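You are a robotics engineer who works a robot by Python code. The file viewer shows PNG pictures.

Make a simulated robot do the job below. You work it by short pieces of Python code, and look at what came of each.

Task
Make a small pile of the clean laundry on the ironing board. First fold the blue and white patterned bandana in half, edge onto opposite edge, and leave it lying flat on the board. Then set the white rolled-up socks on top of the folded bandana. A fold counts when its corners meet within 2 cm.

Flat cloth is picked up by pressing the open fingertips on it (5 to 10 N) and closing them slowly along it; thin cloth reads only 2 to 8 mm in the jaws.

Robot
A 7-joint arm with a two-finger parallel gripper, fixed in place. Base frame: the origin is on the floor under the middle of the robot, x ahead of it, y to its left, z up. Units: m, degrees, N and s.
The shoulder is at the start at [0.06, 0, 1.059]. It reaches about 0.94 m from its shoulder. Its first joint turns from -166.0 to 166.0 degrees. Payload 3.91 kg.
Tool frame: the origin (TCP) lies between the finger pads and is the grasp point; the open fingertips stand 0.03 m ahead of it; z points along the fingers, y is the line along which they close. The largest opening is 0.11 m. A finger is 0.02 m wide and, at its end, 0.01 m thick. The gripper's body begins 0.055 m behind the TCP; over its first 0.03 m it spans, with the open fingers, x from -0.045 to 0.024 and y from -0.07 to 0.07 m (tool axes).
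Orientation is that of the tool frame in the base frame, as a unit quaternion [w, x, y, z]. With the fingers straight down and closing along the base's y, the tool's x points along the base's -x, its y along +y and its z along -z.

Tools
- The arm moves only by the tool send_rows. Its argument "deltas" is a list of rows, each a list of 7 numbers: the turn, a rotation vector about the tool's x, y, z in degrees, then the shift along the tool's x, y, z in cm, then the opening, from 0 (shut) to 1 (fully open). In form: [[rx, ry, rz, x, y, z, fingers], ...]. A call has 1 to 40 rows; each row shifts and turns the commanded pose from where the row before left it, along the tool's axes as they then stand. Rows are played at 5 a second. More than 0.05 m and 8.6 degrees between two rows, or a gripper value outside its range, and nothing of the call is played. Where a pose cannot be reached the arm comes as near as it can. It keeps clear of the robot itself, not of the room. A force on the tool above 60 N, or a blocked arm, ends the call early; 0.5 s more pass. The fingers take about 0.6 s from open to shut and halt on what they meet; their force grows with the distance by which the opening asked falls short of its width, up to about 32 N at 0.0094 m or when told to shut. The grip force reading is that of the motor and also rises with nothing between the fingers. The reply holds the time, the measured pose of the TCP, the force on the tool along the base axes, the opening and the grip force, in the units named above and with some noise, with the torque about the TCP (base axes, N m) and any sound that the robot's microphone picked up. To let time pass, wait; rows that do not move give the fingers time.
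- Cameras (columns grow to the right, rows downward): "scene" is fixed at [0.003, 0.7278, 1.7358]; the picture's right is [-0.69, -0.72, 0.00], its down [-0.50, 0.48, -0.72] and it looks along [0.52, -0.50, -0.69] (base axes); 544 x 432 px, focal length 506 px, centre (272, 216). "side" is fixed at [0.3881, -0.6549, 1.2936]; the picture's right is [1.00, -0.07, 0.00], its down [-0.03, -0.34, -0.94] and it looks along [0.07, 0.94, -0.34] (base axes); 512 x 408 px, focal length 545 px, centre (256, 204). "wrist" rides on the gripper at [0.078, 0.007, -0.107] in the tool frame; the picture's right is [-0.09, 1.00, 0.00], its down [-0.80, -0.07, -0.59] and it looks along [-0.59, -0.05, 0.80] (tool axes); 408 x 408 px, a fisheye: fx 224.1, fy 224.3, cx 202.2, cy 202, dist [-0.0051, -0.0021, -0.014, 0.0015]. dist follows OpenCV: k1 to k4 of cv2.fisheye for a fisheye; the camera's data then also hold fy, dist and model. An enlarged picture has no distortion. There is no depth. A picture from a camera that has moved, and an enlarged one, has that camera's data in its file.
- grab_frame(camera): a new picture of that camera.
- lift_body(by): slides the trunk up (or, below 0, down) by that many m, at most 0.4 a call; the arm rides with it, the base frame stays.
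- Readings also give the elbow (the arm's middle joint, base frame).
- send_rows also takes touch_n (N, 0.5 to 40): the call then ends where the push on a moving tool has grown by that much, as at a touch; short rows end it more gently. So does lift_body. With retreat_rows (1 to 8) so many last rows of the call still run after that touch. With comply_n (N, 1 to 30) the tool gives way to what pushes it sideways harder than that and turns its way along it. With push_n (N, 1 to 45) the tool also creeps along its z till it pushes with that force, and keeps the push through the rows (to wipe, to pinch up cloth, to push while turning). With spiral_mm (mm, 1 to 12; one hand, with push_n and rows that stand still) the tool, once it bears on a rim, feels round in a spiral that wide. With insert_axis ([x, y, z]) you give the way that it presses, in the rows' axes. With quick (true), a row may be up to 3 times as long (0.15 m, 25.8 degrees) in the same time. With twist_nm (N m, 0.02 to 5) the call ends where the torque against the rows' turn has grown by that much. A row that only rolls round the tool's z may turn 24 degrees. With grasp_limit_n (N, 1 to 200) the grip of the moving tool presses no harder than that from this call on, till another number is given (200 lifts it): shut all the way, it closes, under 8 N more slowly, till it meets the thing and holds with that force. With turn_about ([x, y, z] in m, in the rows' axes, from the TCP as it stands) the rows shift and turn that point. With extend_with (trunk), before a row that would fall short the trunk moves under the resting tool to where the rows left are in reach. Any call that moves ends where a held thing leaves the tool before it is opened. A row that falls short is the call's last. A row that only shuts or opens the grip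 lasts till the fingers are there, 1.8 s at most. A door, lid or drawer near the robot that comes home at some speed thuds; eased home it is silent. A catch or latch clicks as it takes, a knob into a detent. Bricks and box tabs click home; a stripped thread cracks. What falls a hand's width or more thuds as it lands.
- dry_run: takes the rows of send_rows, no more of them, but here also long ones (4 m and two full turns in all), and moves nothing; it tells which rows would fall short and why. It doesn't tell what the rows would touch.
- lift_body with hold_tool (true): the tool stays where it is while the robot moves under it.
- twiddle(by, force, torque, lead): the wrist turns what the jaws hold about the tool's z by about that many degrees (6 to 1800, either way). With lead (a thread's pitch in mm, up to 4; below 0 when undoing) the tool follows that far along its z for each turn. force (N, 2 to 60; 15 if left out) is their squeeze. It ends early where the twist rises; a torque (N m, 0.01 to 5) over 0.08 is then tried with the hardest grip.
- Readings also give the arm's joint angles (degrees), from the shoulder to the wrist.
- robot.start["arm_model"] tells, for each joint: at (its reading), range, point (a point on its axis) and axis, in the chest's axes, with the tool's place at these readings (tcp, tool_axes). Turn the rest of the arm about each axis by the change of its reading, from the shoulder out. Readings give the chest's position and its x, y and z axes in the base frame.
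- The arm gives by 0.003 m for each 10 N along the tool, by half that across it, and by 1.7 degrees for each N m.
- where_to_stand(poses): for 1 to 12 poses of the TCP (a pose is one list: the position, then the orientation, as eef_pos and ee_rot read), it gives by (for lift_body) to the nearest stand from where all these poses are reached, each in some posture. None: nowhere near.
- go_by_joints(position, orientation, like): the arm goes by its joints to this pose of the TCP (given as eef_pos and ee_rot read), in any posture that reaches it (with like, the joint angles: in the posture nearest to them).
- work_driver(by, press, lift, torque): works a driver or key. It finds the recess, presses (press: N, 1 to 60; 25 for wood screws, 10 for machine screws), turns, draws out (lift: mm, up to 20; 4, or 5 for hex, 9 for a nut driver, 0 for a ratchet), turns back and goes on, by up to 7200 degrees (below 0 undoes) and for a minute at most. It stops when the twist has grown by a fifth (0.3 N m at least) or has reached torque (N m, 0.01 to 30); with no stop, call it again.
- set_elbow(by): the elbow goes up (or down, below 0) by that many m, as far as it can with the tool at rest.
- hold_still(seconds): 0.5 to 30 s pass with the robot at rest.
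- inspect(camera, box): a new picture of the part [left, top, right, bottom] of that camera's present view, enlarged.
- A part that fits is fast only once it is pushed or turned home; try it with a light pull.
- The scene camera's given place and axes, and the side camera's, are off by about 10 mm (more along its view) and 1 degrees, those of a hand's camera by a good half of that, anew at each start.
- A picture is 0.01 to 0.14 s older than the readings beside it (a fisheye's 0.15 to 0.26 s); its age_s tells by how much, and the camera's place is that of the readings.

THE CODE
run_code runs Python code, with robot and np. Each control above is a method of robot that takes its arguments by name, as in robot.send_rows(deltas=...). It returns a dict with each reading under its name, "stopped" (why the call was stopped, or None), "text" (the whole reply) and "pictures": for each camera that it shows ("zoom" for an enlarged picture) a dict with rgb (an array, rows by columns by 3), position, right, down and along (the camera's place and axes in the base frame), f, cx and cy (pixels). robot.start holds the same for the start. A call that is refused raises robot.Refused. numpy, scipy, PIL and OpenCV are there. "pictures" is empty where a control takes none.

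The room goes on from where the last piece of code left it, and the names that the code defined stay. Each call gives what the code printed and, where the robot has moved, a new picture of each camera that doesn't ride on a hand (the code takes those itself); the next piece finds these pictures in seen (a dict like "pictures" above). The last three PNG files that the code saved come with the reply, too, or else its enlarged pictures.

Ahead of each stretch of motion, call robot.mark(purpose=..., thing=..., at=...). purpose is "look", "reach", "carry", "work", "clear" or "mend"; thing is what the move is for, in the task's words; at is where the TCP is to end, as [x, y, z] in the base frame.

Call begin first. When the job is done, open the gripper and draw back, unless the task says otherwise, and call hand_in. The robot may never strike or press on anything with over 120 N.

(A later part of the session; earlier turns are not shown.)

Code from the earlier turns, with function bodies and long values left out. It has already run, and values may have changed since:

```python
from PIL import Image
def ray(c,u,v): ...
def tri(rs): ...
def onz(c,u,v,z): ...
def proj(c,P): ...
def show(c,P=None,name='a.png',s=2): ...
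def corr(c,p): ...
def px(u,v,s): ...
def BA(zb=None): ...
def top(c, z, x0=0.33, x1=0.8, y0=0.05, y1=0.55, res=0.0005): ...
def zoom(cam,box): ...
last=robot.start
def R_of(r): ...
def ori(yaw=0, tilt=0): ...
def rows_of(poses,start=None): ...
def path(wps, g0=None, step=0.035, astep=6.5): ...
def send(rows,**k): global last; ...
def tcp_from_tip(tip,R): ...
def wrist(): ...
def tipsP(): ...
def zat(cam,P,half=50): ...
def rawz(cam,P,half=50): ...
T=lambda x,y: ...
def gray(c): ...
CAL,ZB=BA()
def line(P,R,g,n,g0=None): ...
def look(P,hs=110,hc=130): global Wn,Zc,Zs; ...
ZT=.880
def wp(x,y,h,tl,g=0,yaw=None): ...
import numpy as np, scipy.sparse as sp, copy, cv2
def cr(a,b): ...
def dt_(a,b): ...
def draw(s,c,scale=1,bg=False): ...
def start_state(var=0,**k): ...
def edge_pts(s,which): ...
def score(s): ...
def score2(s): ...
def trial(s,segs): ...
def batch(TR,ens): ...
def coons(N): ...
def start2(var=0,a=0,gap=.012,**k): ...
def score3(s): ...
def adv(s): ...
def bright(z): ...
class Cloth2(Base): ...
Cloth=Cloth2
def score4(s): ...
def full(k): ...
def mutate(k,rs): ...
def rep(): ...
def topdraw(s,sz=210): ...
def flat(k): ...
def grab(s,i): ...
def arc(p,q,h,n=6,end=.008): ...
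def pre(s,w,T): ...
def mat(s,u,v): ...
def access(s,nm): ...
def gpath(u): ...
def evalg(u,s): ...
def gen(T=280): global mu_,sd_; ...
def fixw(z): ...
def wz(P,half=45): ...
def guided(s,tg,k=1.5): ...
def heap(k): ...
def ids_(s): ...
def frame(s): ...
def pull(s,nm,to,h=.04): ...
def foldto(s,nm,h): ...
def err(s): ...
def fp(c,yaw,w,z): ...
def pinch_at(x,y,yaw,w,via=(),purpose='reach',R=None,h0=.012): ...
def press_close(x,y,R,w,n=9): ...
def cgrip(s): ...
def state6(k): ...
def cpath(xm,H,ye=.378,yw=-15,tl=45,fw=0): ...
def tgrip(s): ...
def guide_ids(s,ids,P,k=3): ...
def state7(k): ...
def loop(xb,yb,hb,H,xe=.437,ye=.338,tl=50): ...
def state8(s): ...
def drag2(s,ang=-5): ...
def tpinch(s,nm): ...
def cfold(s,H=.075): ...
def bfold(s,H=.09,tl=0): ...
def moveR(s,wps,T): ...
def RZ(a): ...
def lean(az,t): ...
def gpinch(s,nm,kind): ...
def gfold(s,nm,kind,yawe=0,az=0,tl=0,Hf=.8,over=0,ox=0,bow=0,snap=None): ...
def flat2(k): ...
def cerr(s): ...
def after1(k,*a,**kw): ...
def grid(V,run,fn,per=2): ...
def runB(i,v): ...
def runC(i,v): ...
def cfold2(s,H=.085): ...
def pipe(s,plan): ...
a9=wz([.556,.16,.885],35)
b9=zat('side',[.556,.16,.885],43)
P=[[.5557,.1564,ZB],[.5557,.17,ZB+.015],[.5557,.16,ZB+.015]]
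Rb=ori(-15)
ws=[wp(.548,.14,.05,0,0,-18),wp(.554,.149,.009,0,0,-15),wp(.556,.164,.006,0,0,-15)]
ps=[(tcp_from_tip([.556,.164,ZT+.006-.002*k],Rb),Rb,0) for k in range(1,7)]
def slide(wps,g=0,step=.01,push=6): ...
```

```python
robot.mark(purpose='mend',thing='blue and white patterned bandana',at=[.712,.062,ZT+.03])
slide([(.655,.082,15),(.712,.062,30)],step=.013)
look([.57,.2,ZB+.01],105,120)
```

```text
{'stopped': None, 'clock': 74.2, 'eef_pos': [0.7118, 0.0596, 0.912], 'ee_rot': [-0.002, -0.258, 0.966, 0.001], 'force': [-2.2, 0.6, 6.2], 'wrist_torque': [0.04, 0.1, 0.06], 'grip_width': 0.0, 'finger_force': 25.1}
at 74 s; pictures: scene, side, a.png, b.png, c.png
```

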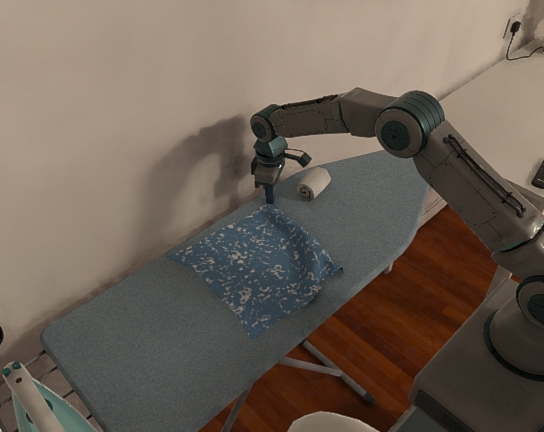

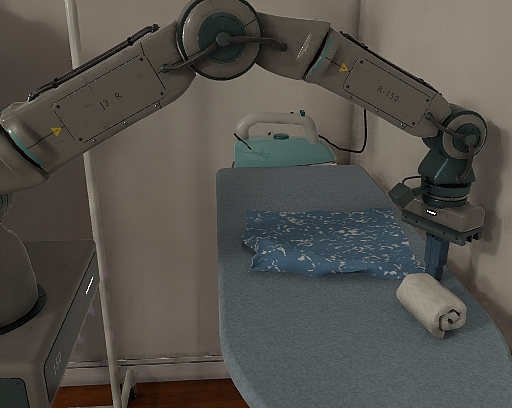

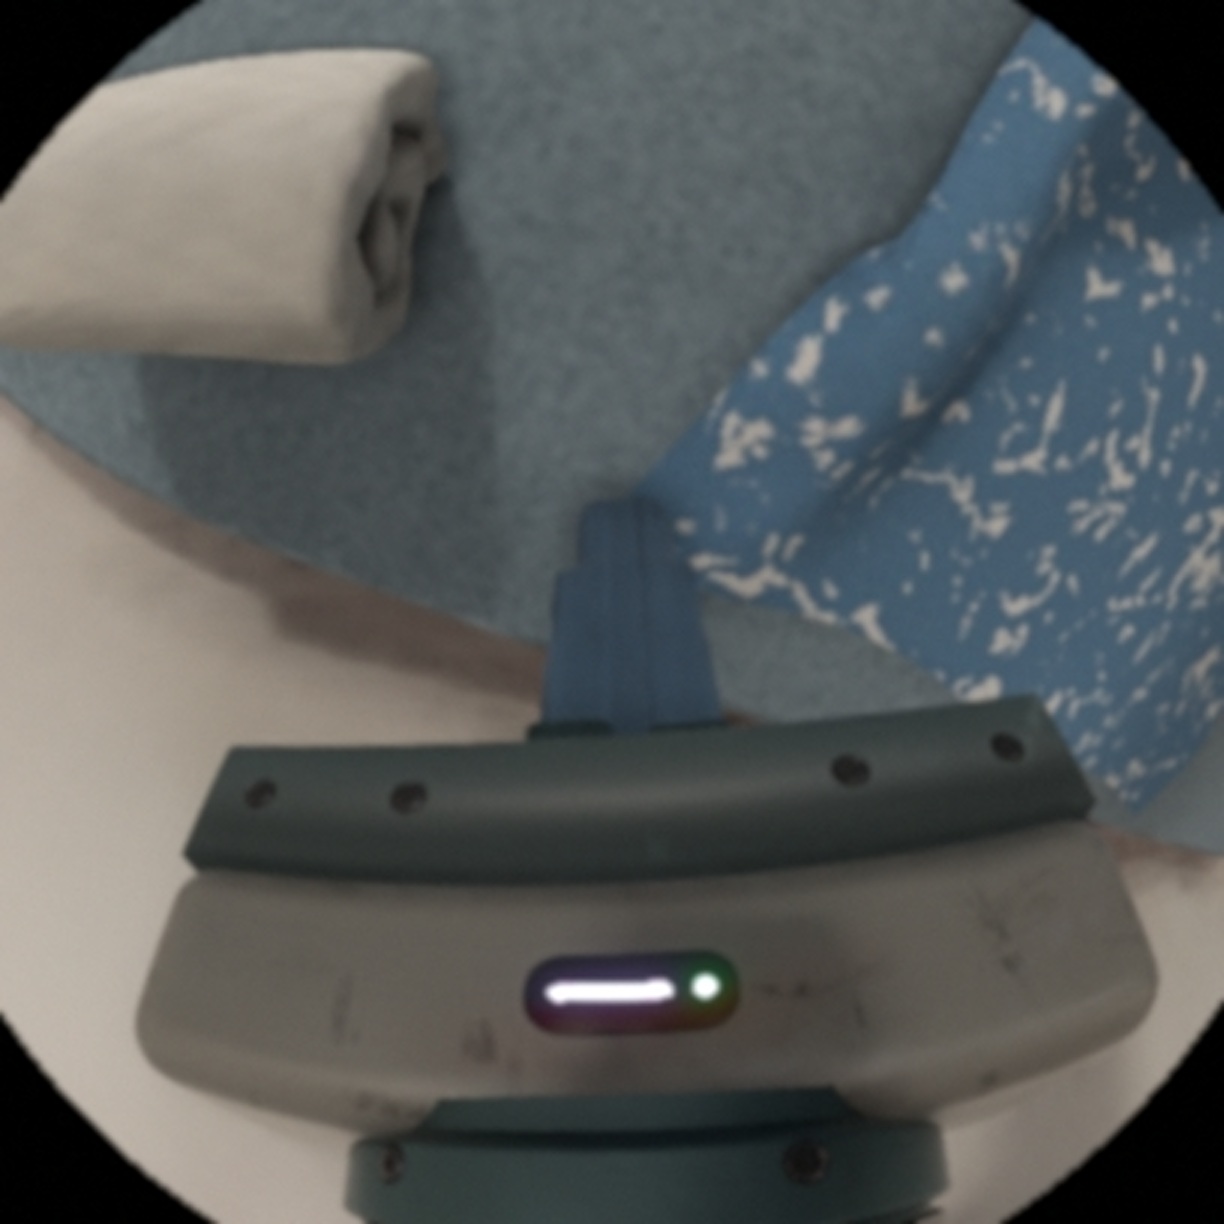

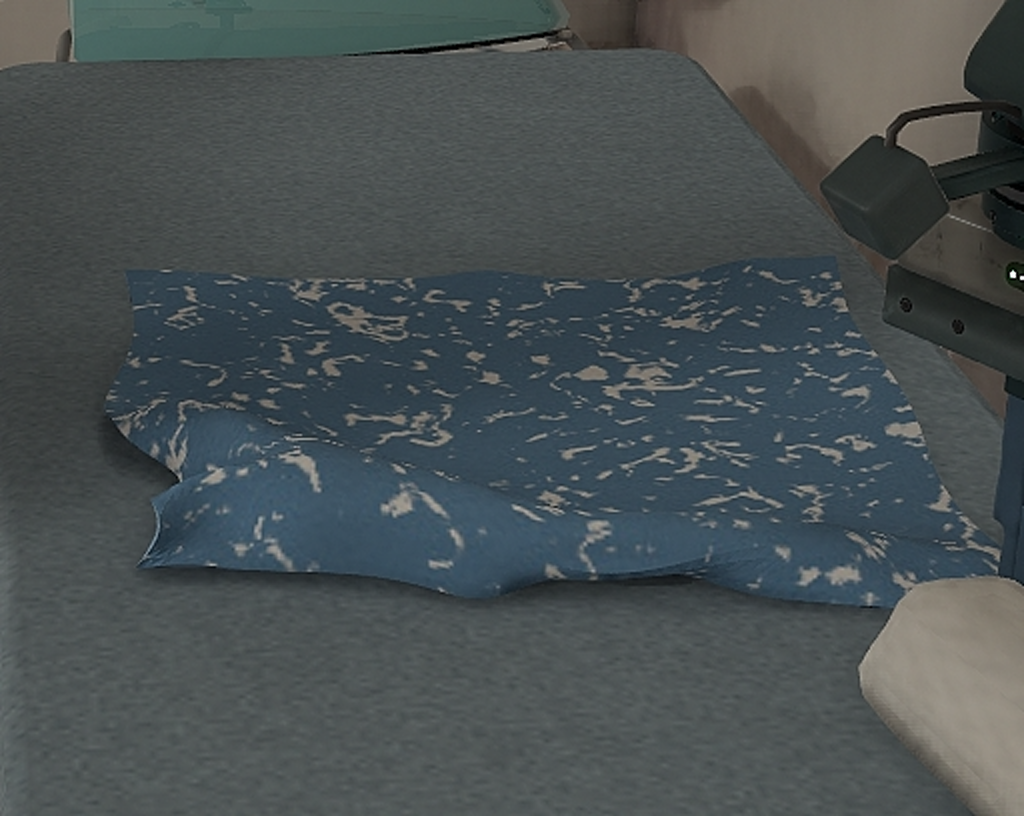

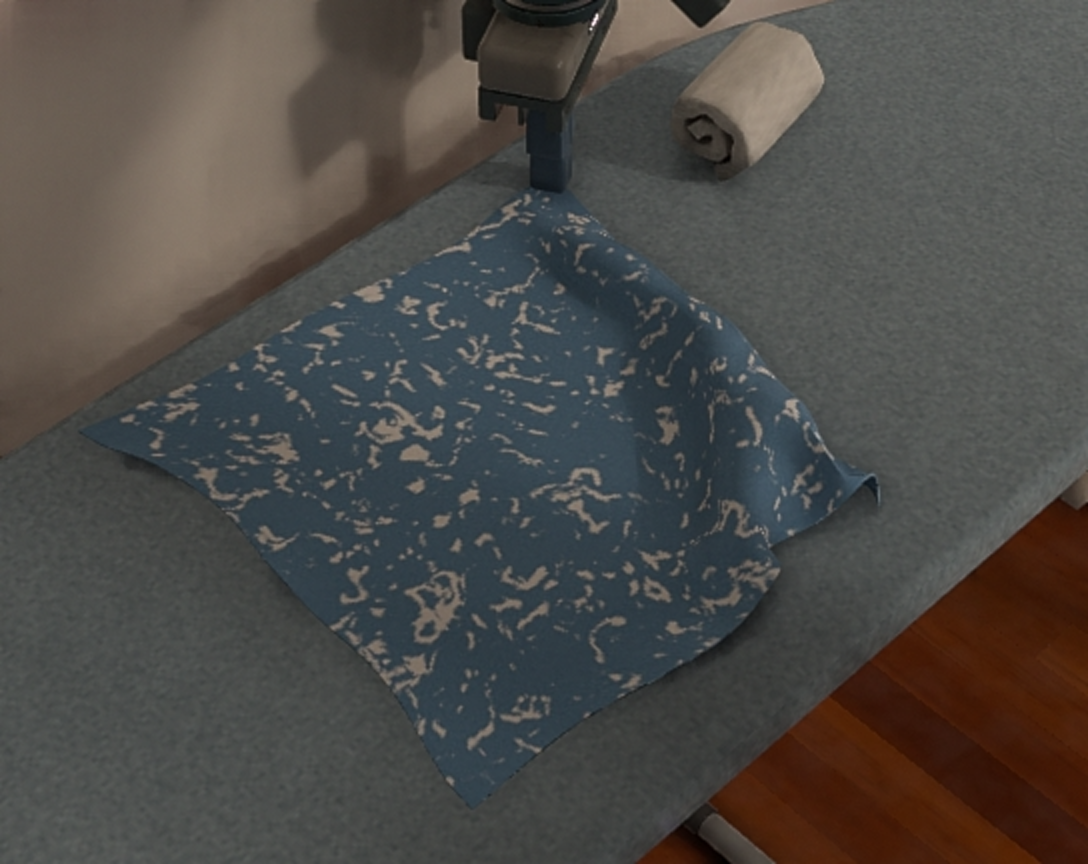

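```python
obs10=(Zs,Zc,Wn)
A10=onz(Zc,*px(78,431,2),ZB);D10=onz(Zc,*px(472,808,2),ZB);print(A10,D10,np.linalg.norm(A10-D10))
print('C',tri([ray(Zs,*px(138,567,2)),ray(Zc,*px(879,505,2))]),'crest',tri([ray(Zs,*px(152,501,2)),ray(Zc,*px(876,475,2))]))
b10=zat('side',[.45,.11,.895],43);c10=zat('scene',[.44,.12,.895],45)
Image.fromarray(top(Zc,ZB,.33,.8,-.05,.45)).save('a.png');show(bright(b10),None,'b.png');show(bright(c10),None,'c.png')
```

```text
[0.7411 0.3646 0.8791] [0.439  0.3678 0.8791] 0.3021326848689005
C (array([0.4287, 0.109 , 0.8797]), [0.0001, 0.0001]) crest (array([0.4324, 0.1114, 0.9021]), [0.0011, 0.0011])
at 74 s; pictures: a.png, b.png, c.png
```

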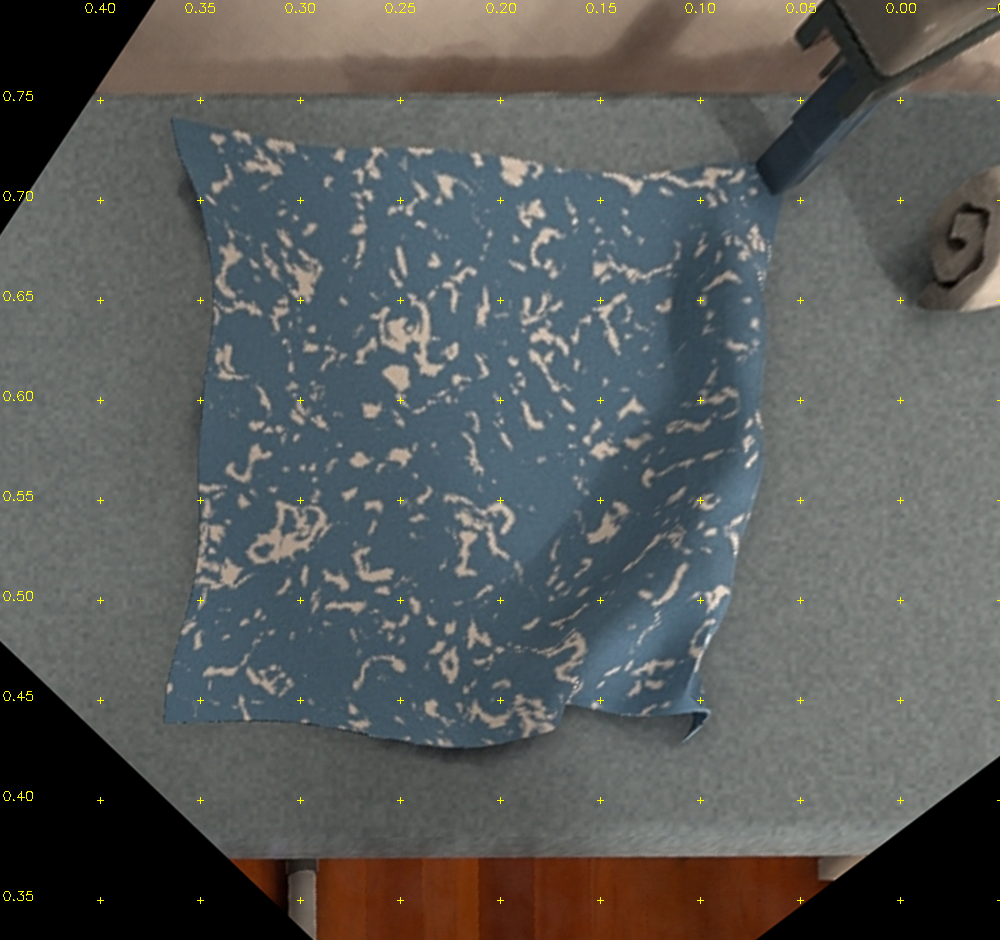

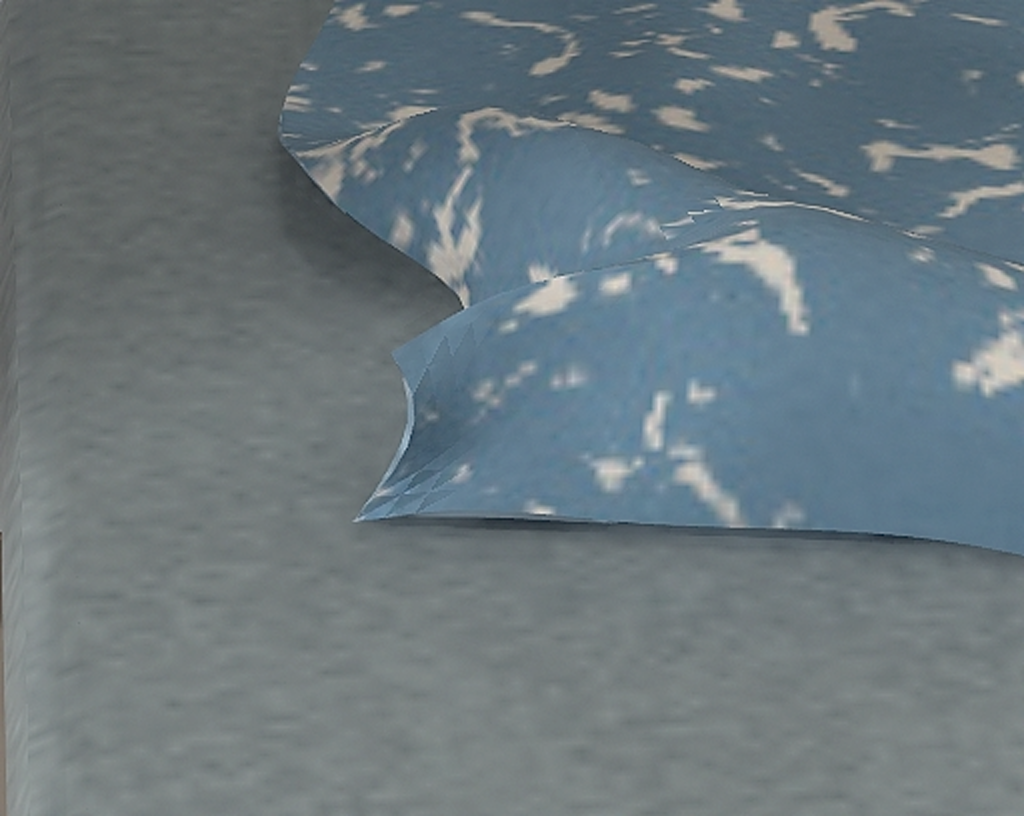

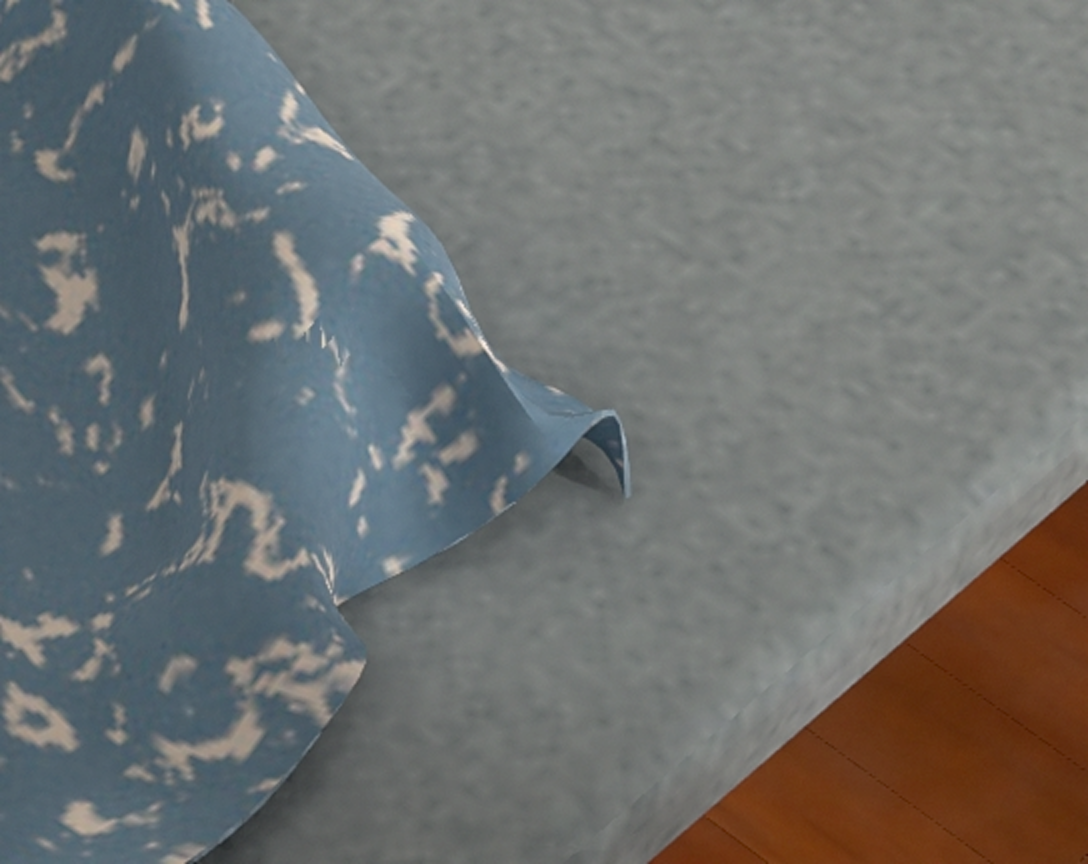

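```python
KS3=[dict(N=N,Lg=Lg,ks=ks,K0=K0,mu=mu,muc=muc,alt=2,dih=d) for N,Lg,ks,K0,mu,muc,d in
 [(15,.013,30,150,.45,1.,True),(15,.016,20,150,.55,1.,True),(13,.012,20,150,.45,.8,True),(15,.016,30,120,.5,1.,False),(15,.011,10,150,.5,1.,True)]]
def flat2(k):
    s=Cloth(**k);s.x[:,:2]+=D10[:2]-s.x[s.N-1,:2];return s
def lowerdist(s):
    m=s.ij[:,1]>=s.N*.6;P=s.x[m,:2];Q=s.X[m,:2];P=P-P.mean(0);Q=Q-Q.mean(0);a=np.arctan2((Q[:,0]*P[:,1]-Q[:,1]*P[:,0]).sum(),(P*Q).sum())
    return int(1000*np.linalg.norm(P-Q@np.array([[np.cos(a),np.sin(a)],[-np.sin(a),np.cos(a)]]),axis=1).max()),int(np.degrees(a))
MID={};rows=[]
for Hf,bow in [(.8,-.01),(.8,.015),(1.,.015),(.6,0),(1.,.04),(.8,.04)]:
    r=[after1(k,'v',45,45,60,Hf=Hf,bow=-bow) for k in KS3];MID[Hf,bow]=r;r2=[]
    for s in r: s=s.copy();gfold(s,'B','pt',over=.005);r2.append(s)
    print(Hf,bow,[lowerdist(s) for s in r],[cerr(s)[0] for s in r],'|',[err(s) for s in r2],[lowerdist(s)[0] for s in r2])
    rows.append(np.hstack([topdraw(s,190)[:,20:170] for s in r+r2]))
Image.fromarray(np.vstack(rows)).save('a.png')
```

```text
0.8 -0.01 [(2, -6), (2, 0), (2, -4), (2, -3), (13, 0)] [39, 39, 52, 44, 53] | [(9, 26, 22), (9, 14, 21), (54, 15, 26), (7, 21, 21), (16, 19, 22)] [2, 2, 2, 3, 10]
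0.8 0.015 [(2, -1), (2, 1), (6, 0), (3, 0), (4, 0)] [48, 34, 55, 44, 31] | [(9, 25, 22), (10, 14, 21), (7, 18, 25), (48, 20, 25), (24, 20, 24)] [2, 2, 2, 3, 5]
1.0 0.015 [(2, -3), (2, 1), (2, 0), (2, 0), (5, 0)] [37, 35, 54, 45, 42] | [(9, 28, 22), (8, 13, 21), (54, 17, 26), (7, 21, 21), (21, 20, 22)] [2, 2, 2, 3, 5]
0.6 0 [(1, -16), (2, 0), (1, -16), (1, -15), (5, -1)] [90, 35, 103, 88, 50] | [(92, 48, 22), (8, 14, 21), (49, 29, 24), (46, 36, 20), (25, 18, 21)] [2, 2, 3, 3, 5]
1.0 0.04 [(2, 0), (2, 1), (2, 0), (3, 1), (5, 1)] [28, 33, 54, 46, 46] | [(10, 62, 23), (10, 16, 21), (8, 24, 41), (8, 25, 21), (52, 17, 23)] [1, 2, 3, 3, 5]
0.8 0.04 [(2, -1), (3, 1), (5, -2), (10, 0), (4, 1)] [80, 21, 109, 47, 45] | [(12, 35, 41), (10, 15, 21), (50, 25, 25), (21, 56, 44), (22, 19, 20)] [2, 2, 3, 3, 5]
at 74 s; pictures: a.png
```

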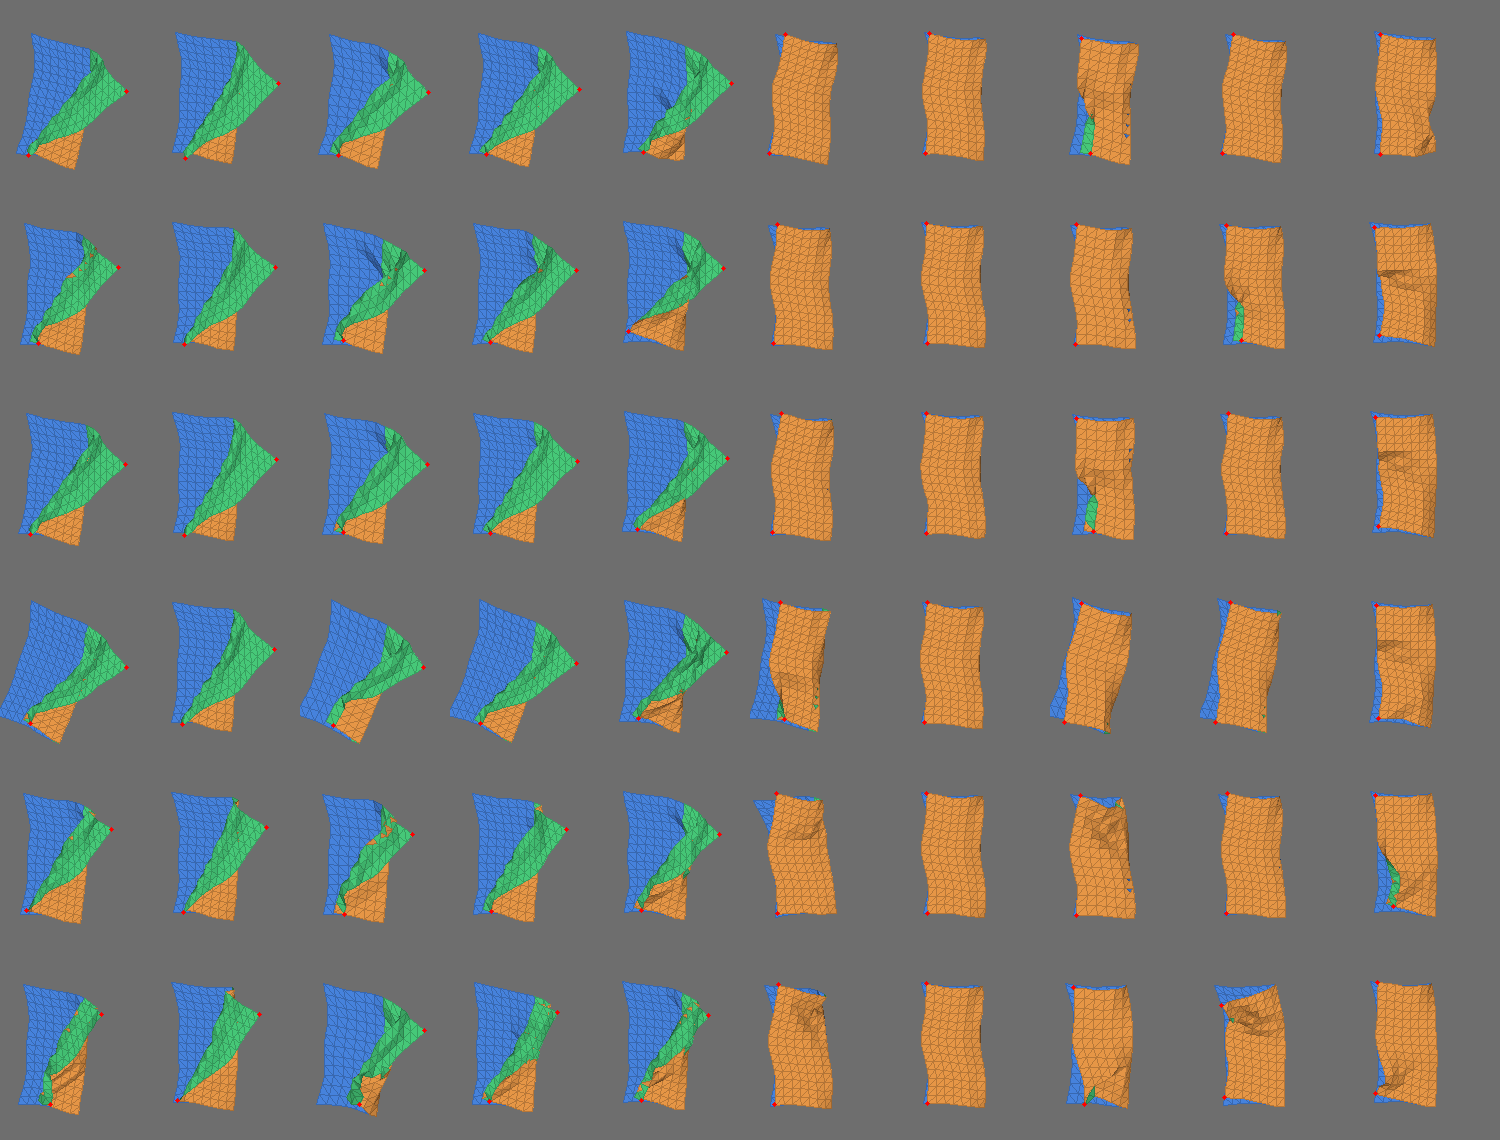

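```python
w=.04;g=w/.11;Rc=ori(-5,-2.5)
robot.mark(purpose='reach',thing='blue and white patterned bandana',at=[.437,.122,ZT+.032])
ws=[wp(.71,.06,.03,0,0,30),wp(.66,.075,.075,0,.1,22),wp(.49,.115,.075,-2,g,0),wp(.437,.122,.045,-2.5,g,-5),wp(.437,.122,.014,-2.5,g,-5)]
r=rows_of(path(ws,g0=0,step=.03,astep=7));t=robot.dry_run(deltas=r)['text'];assert 'every row' in t
send(r)
look([.45,.13,ZB+.02],50,55)
```

```text
{'stopped': None, 'clock': 77.7, 'eef_pos': [0.4375, 0.1199, 0.9171], 'ee_rot': [0.0, 0.041, 0.999, 0.019], 'force': [0.4, -0.1, -0.2], 'wrist_torque': [0.01, -0.01, 0.03], 'grip_width': 0.0399, 'finger_force': 0.1}
at 78 s; pictures: scene, side, a.png, b.png, c.png
```

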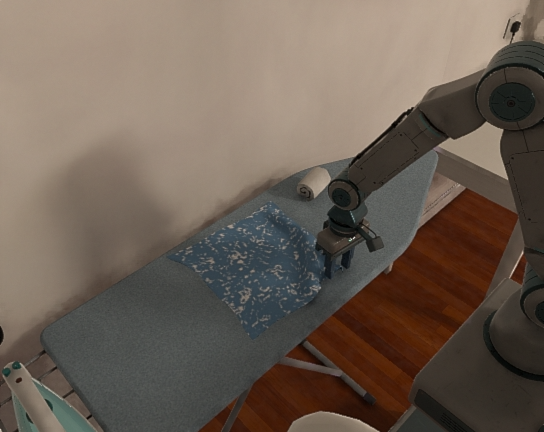

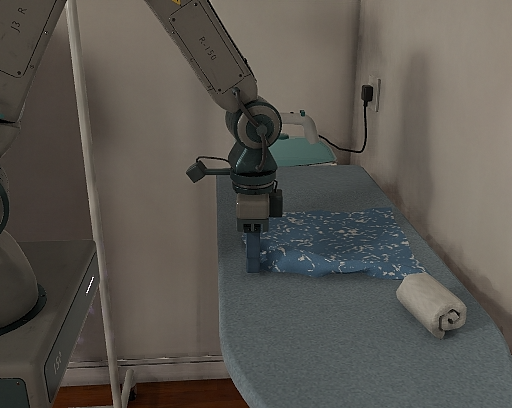

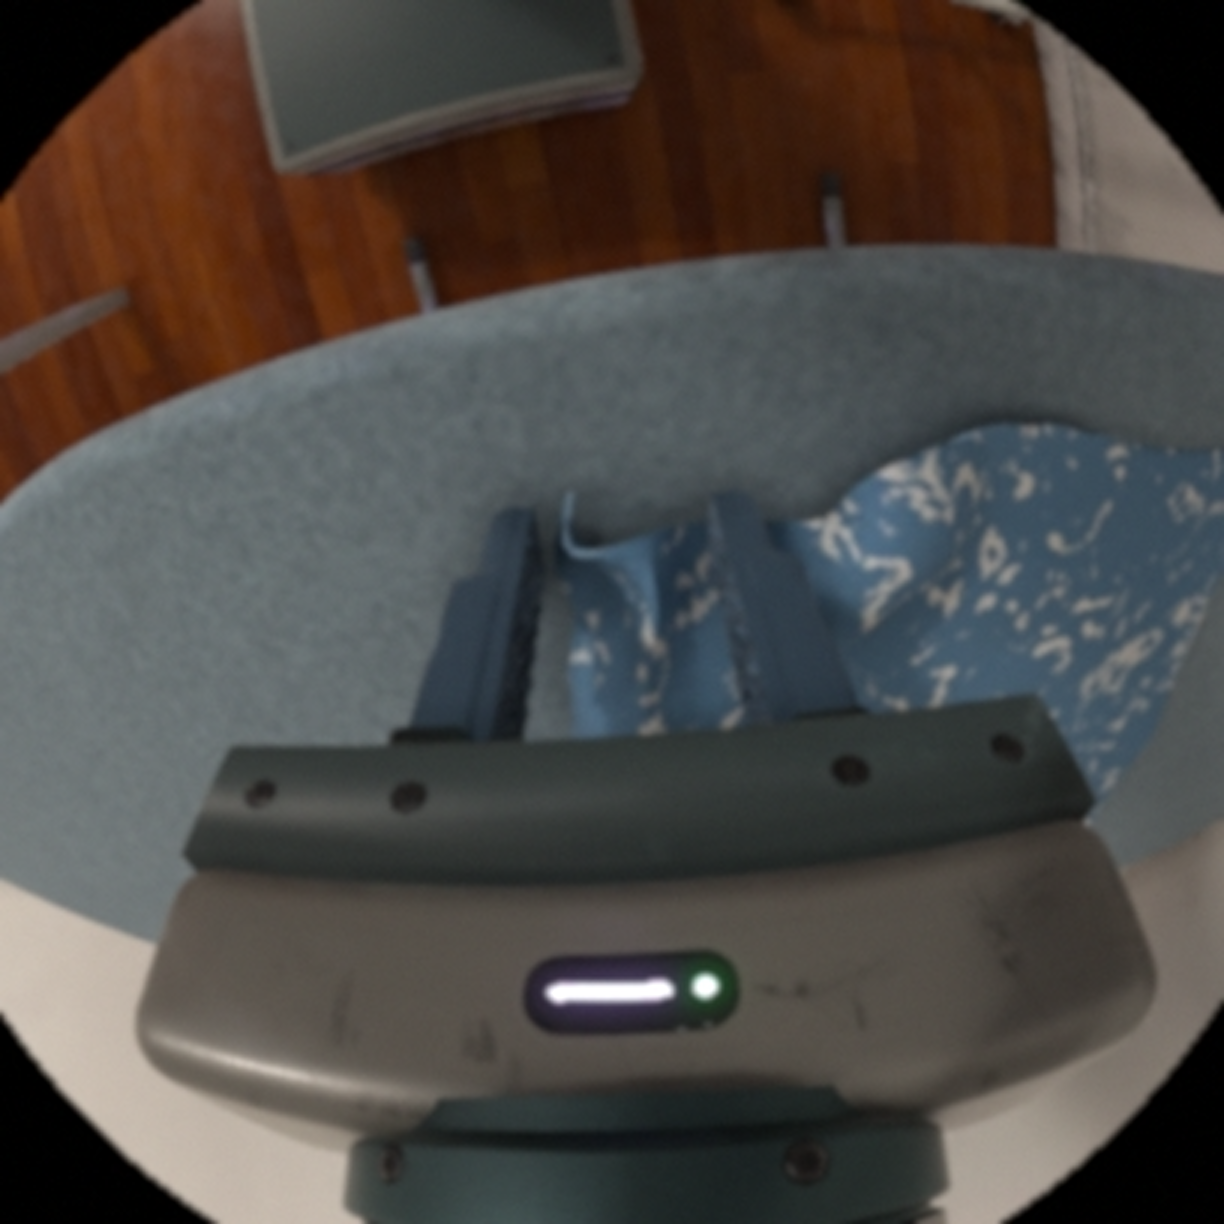

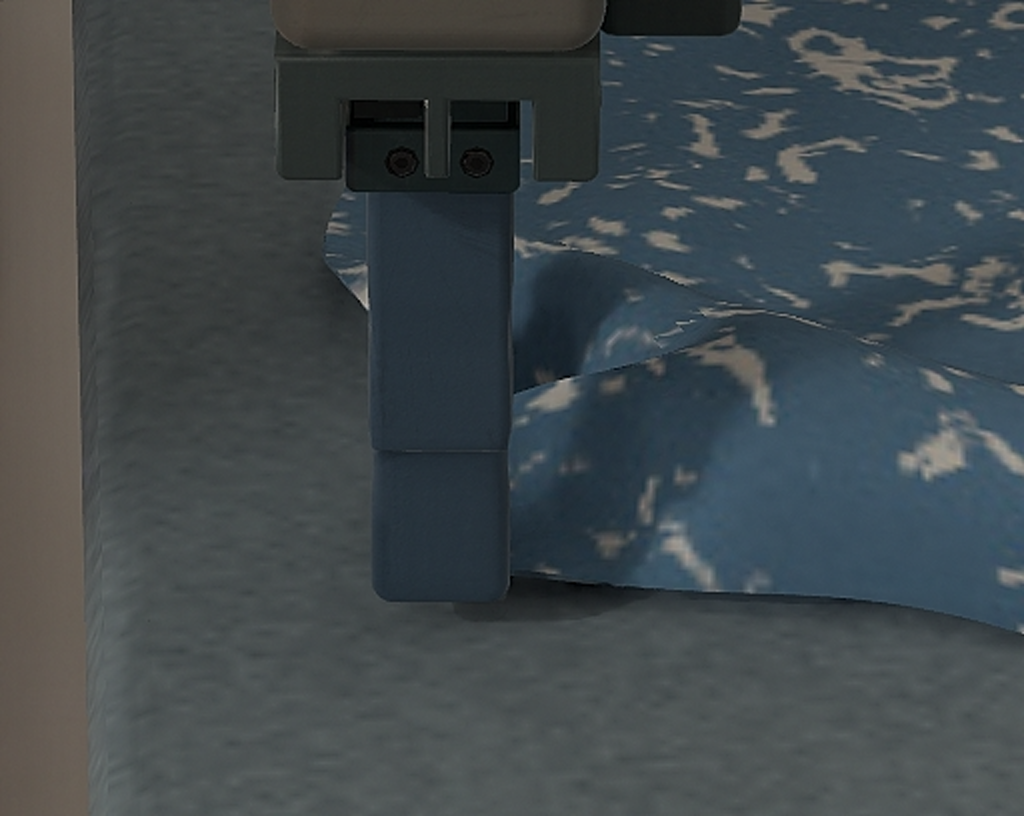

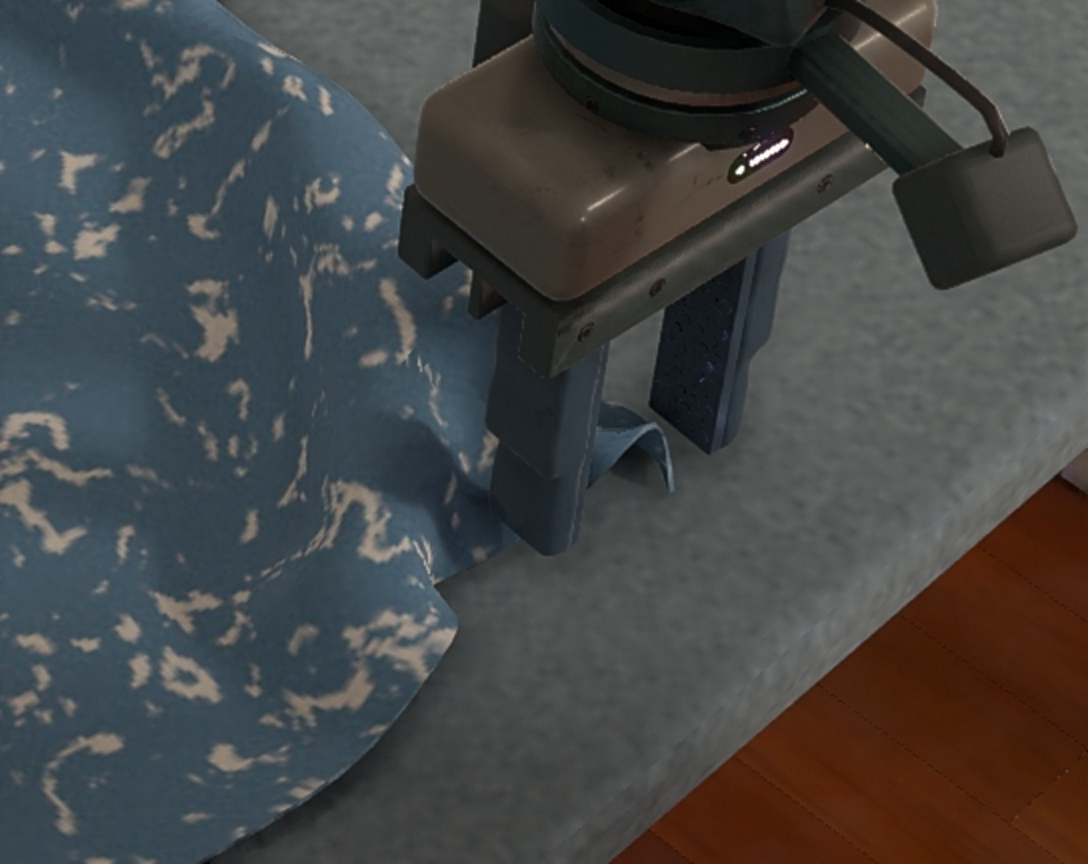

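```python
ps=line(tcp_from_tip([.439,.113,ZT+.004],Rc),Rc,0,7,g0=g);ps+=[ps[-1]]
send(rows_of(ps))
look([.45,.13,ZB+.02],50,55)
```

```text
{'stopped': None, 'clock': 79.6, 'eef_pos': [0.4389, 0.1117, 0.9155], 'ee_rot': [0.001, 0.045, 0.999, 0.021], 'force': [0.2, 0.3, 1.9], 'wrist_torque': [0.01, 0.0, 0.01], 'grip_width': 0.0026, 'finger_force': 31.8}
at 80 s; pictures: scene, side, a.png, b.png, c.png
```

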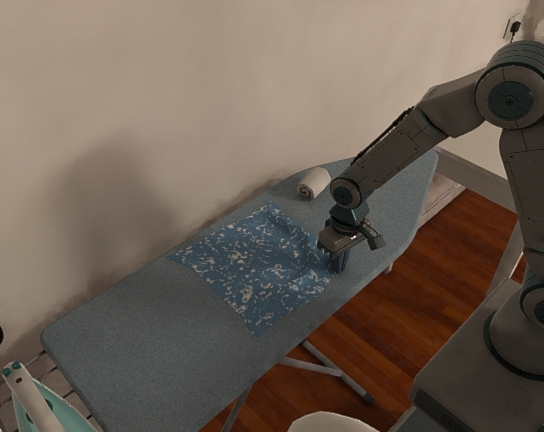

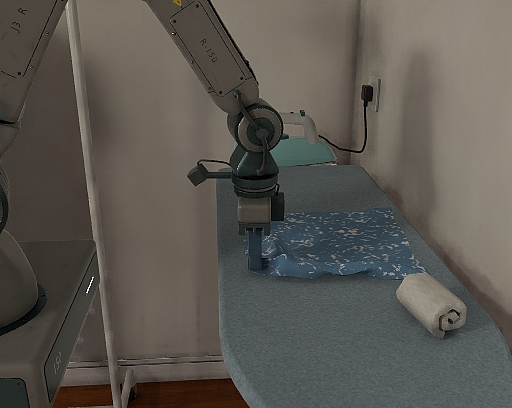

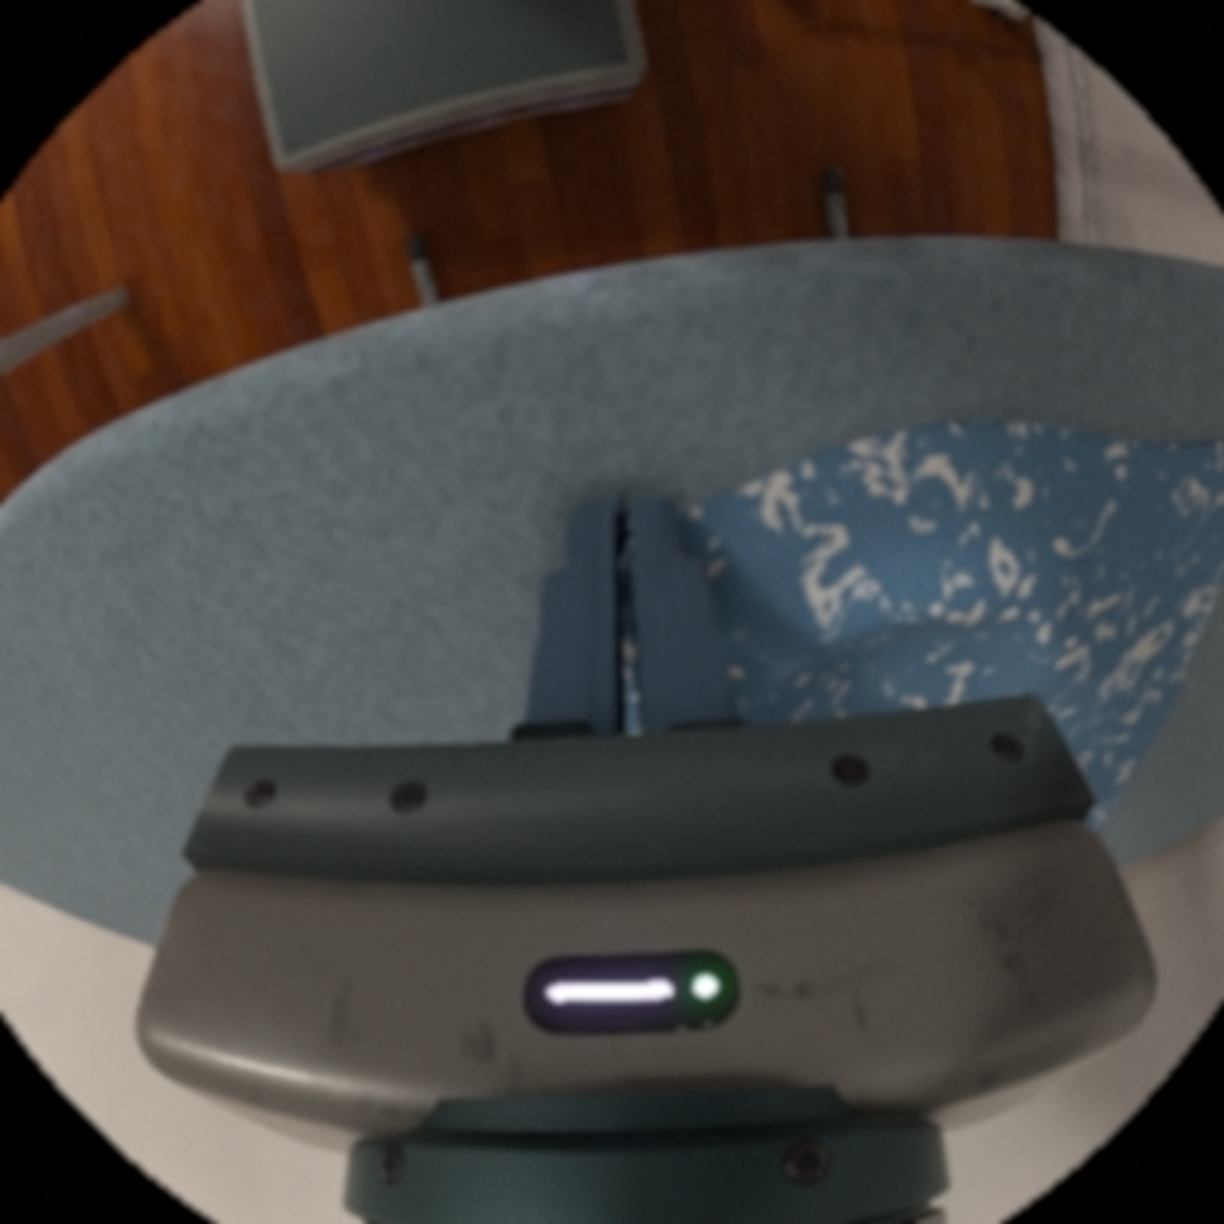

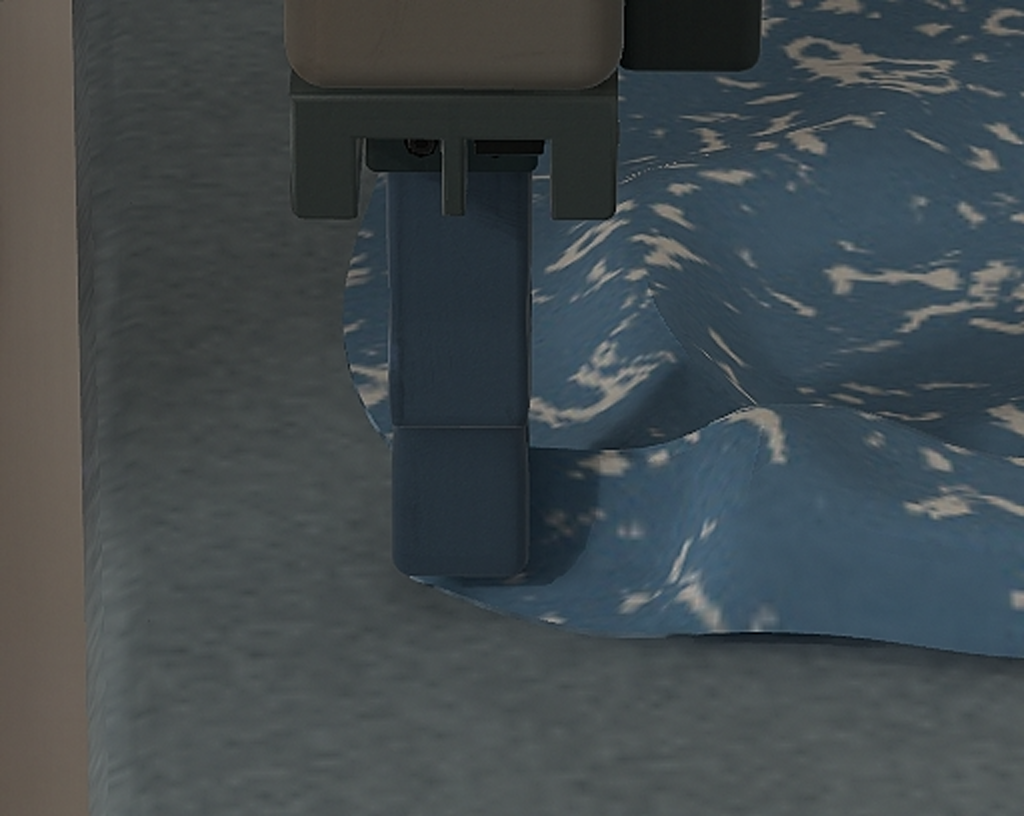

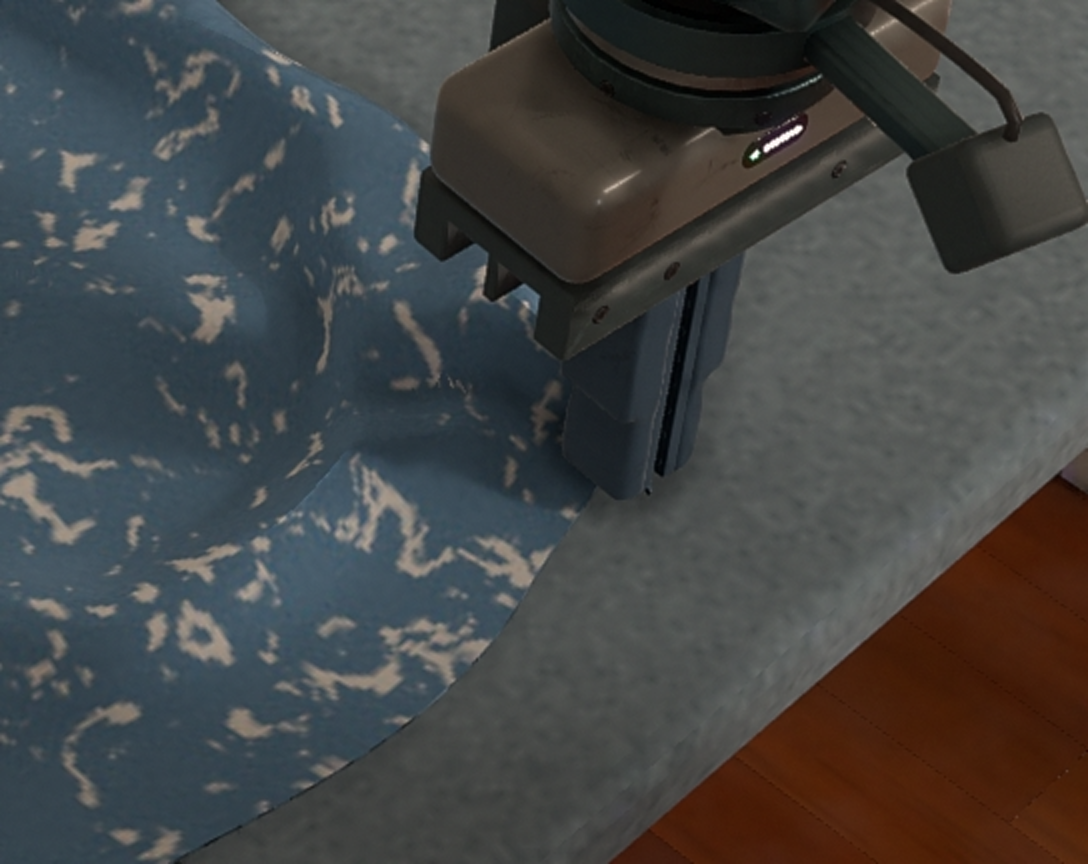

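```python
ws=[wp(.43,.118,.032,0,0,0),wp(.431,.15,.074,14,0,12),wp(.435,.214,.096,34,0,28),wp(.438,.278,.07,52,0,43)]
r=rows_of(path(ws,g0=0,step=.016,astep=5));t=robot.dry_run(deltas=rows_of(path(ws+[wp(.438,.32,.014,55,0,45)],g0=0,step=.016,astep=5)))['text'];print(t,len(r));assert 'every row' in t
robot.mark(purpose='work',thing='blue and white patterned bandana',at=[float(v) for v in ws[-1][0]])
send(r);print(last['joint angles'],last['elbow'])
look([.56,.23,ZB+.02],105,120)
```

```text
every row is in reach 18
{'stopped': None, 'clock': 83.6, 'eef_pos': [0.4227, 0.2946, 0.969], 'ee_rot': [0.161, -0.328, 0.836, -0.409], 'force': [0.3, 0.2, -0.3], 'wrist_torque': [0.05, 0.04, -0.01], 'grip_width': 0.0026, 'finger_force': 32.0}
[-62.9, 34.3, -5.5, 109.1, -52.4, 66.7, 50.2] [0.174, 0.2164, 1.3501]
at 84 s; pictures: scene, side, a.png, b.png, c.png
```

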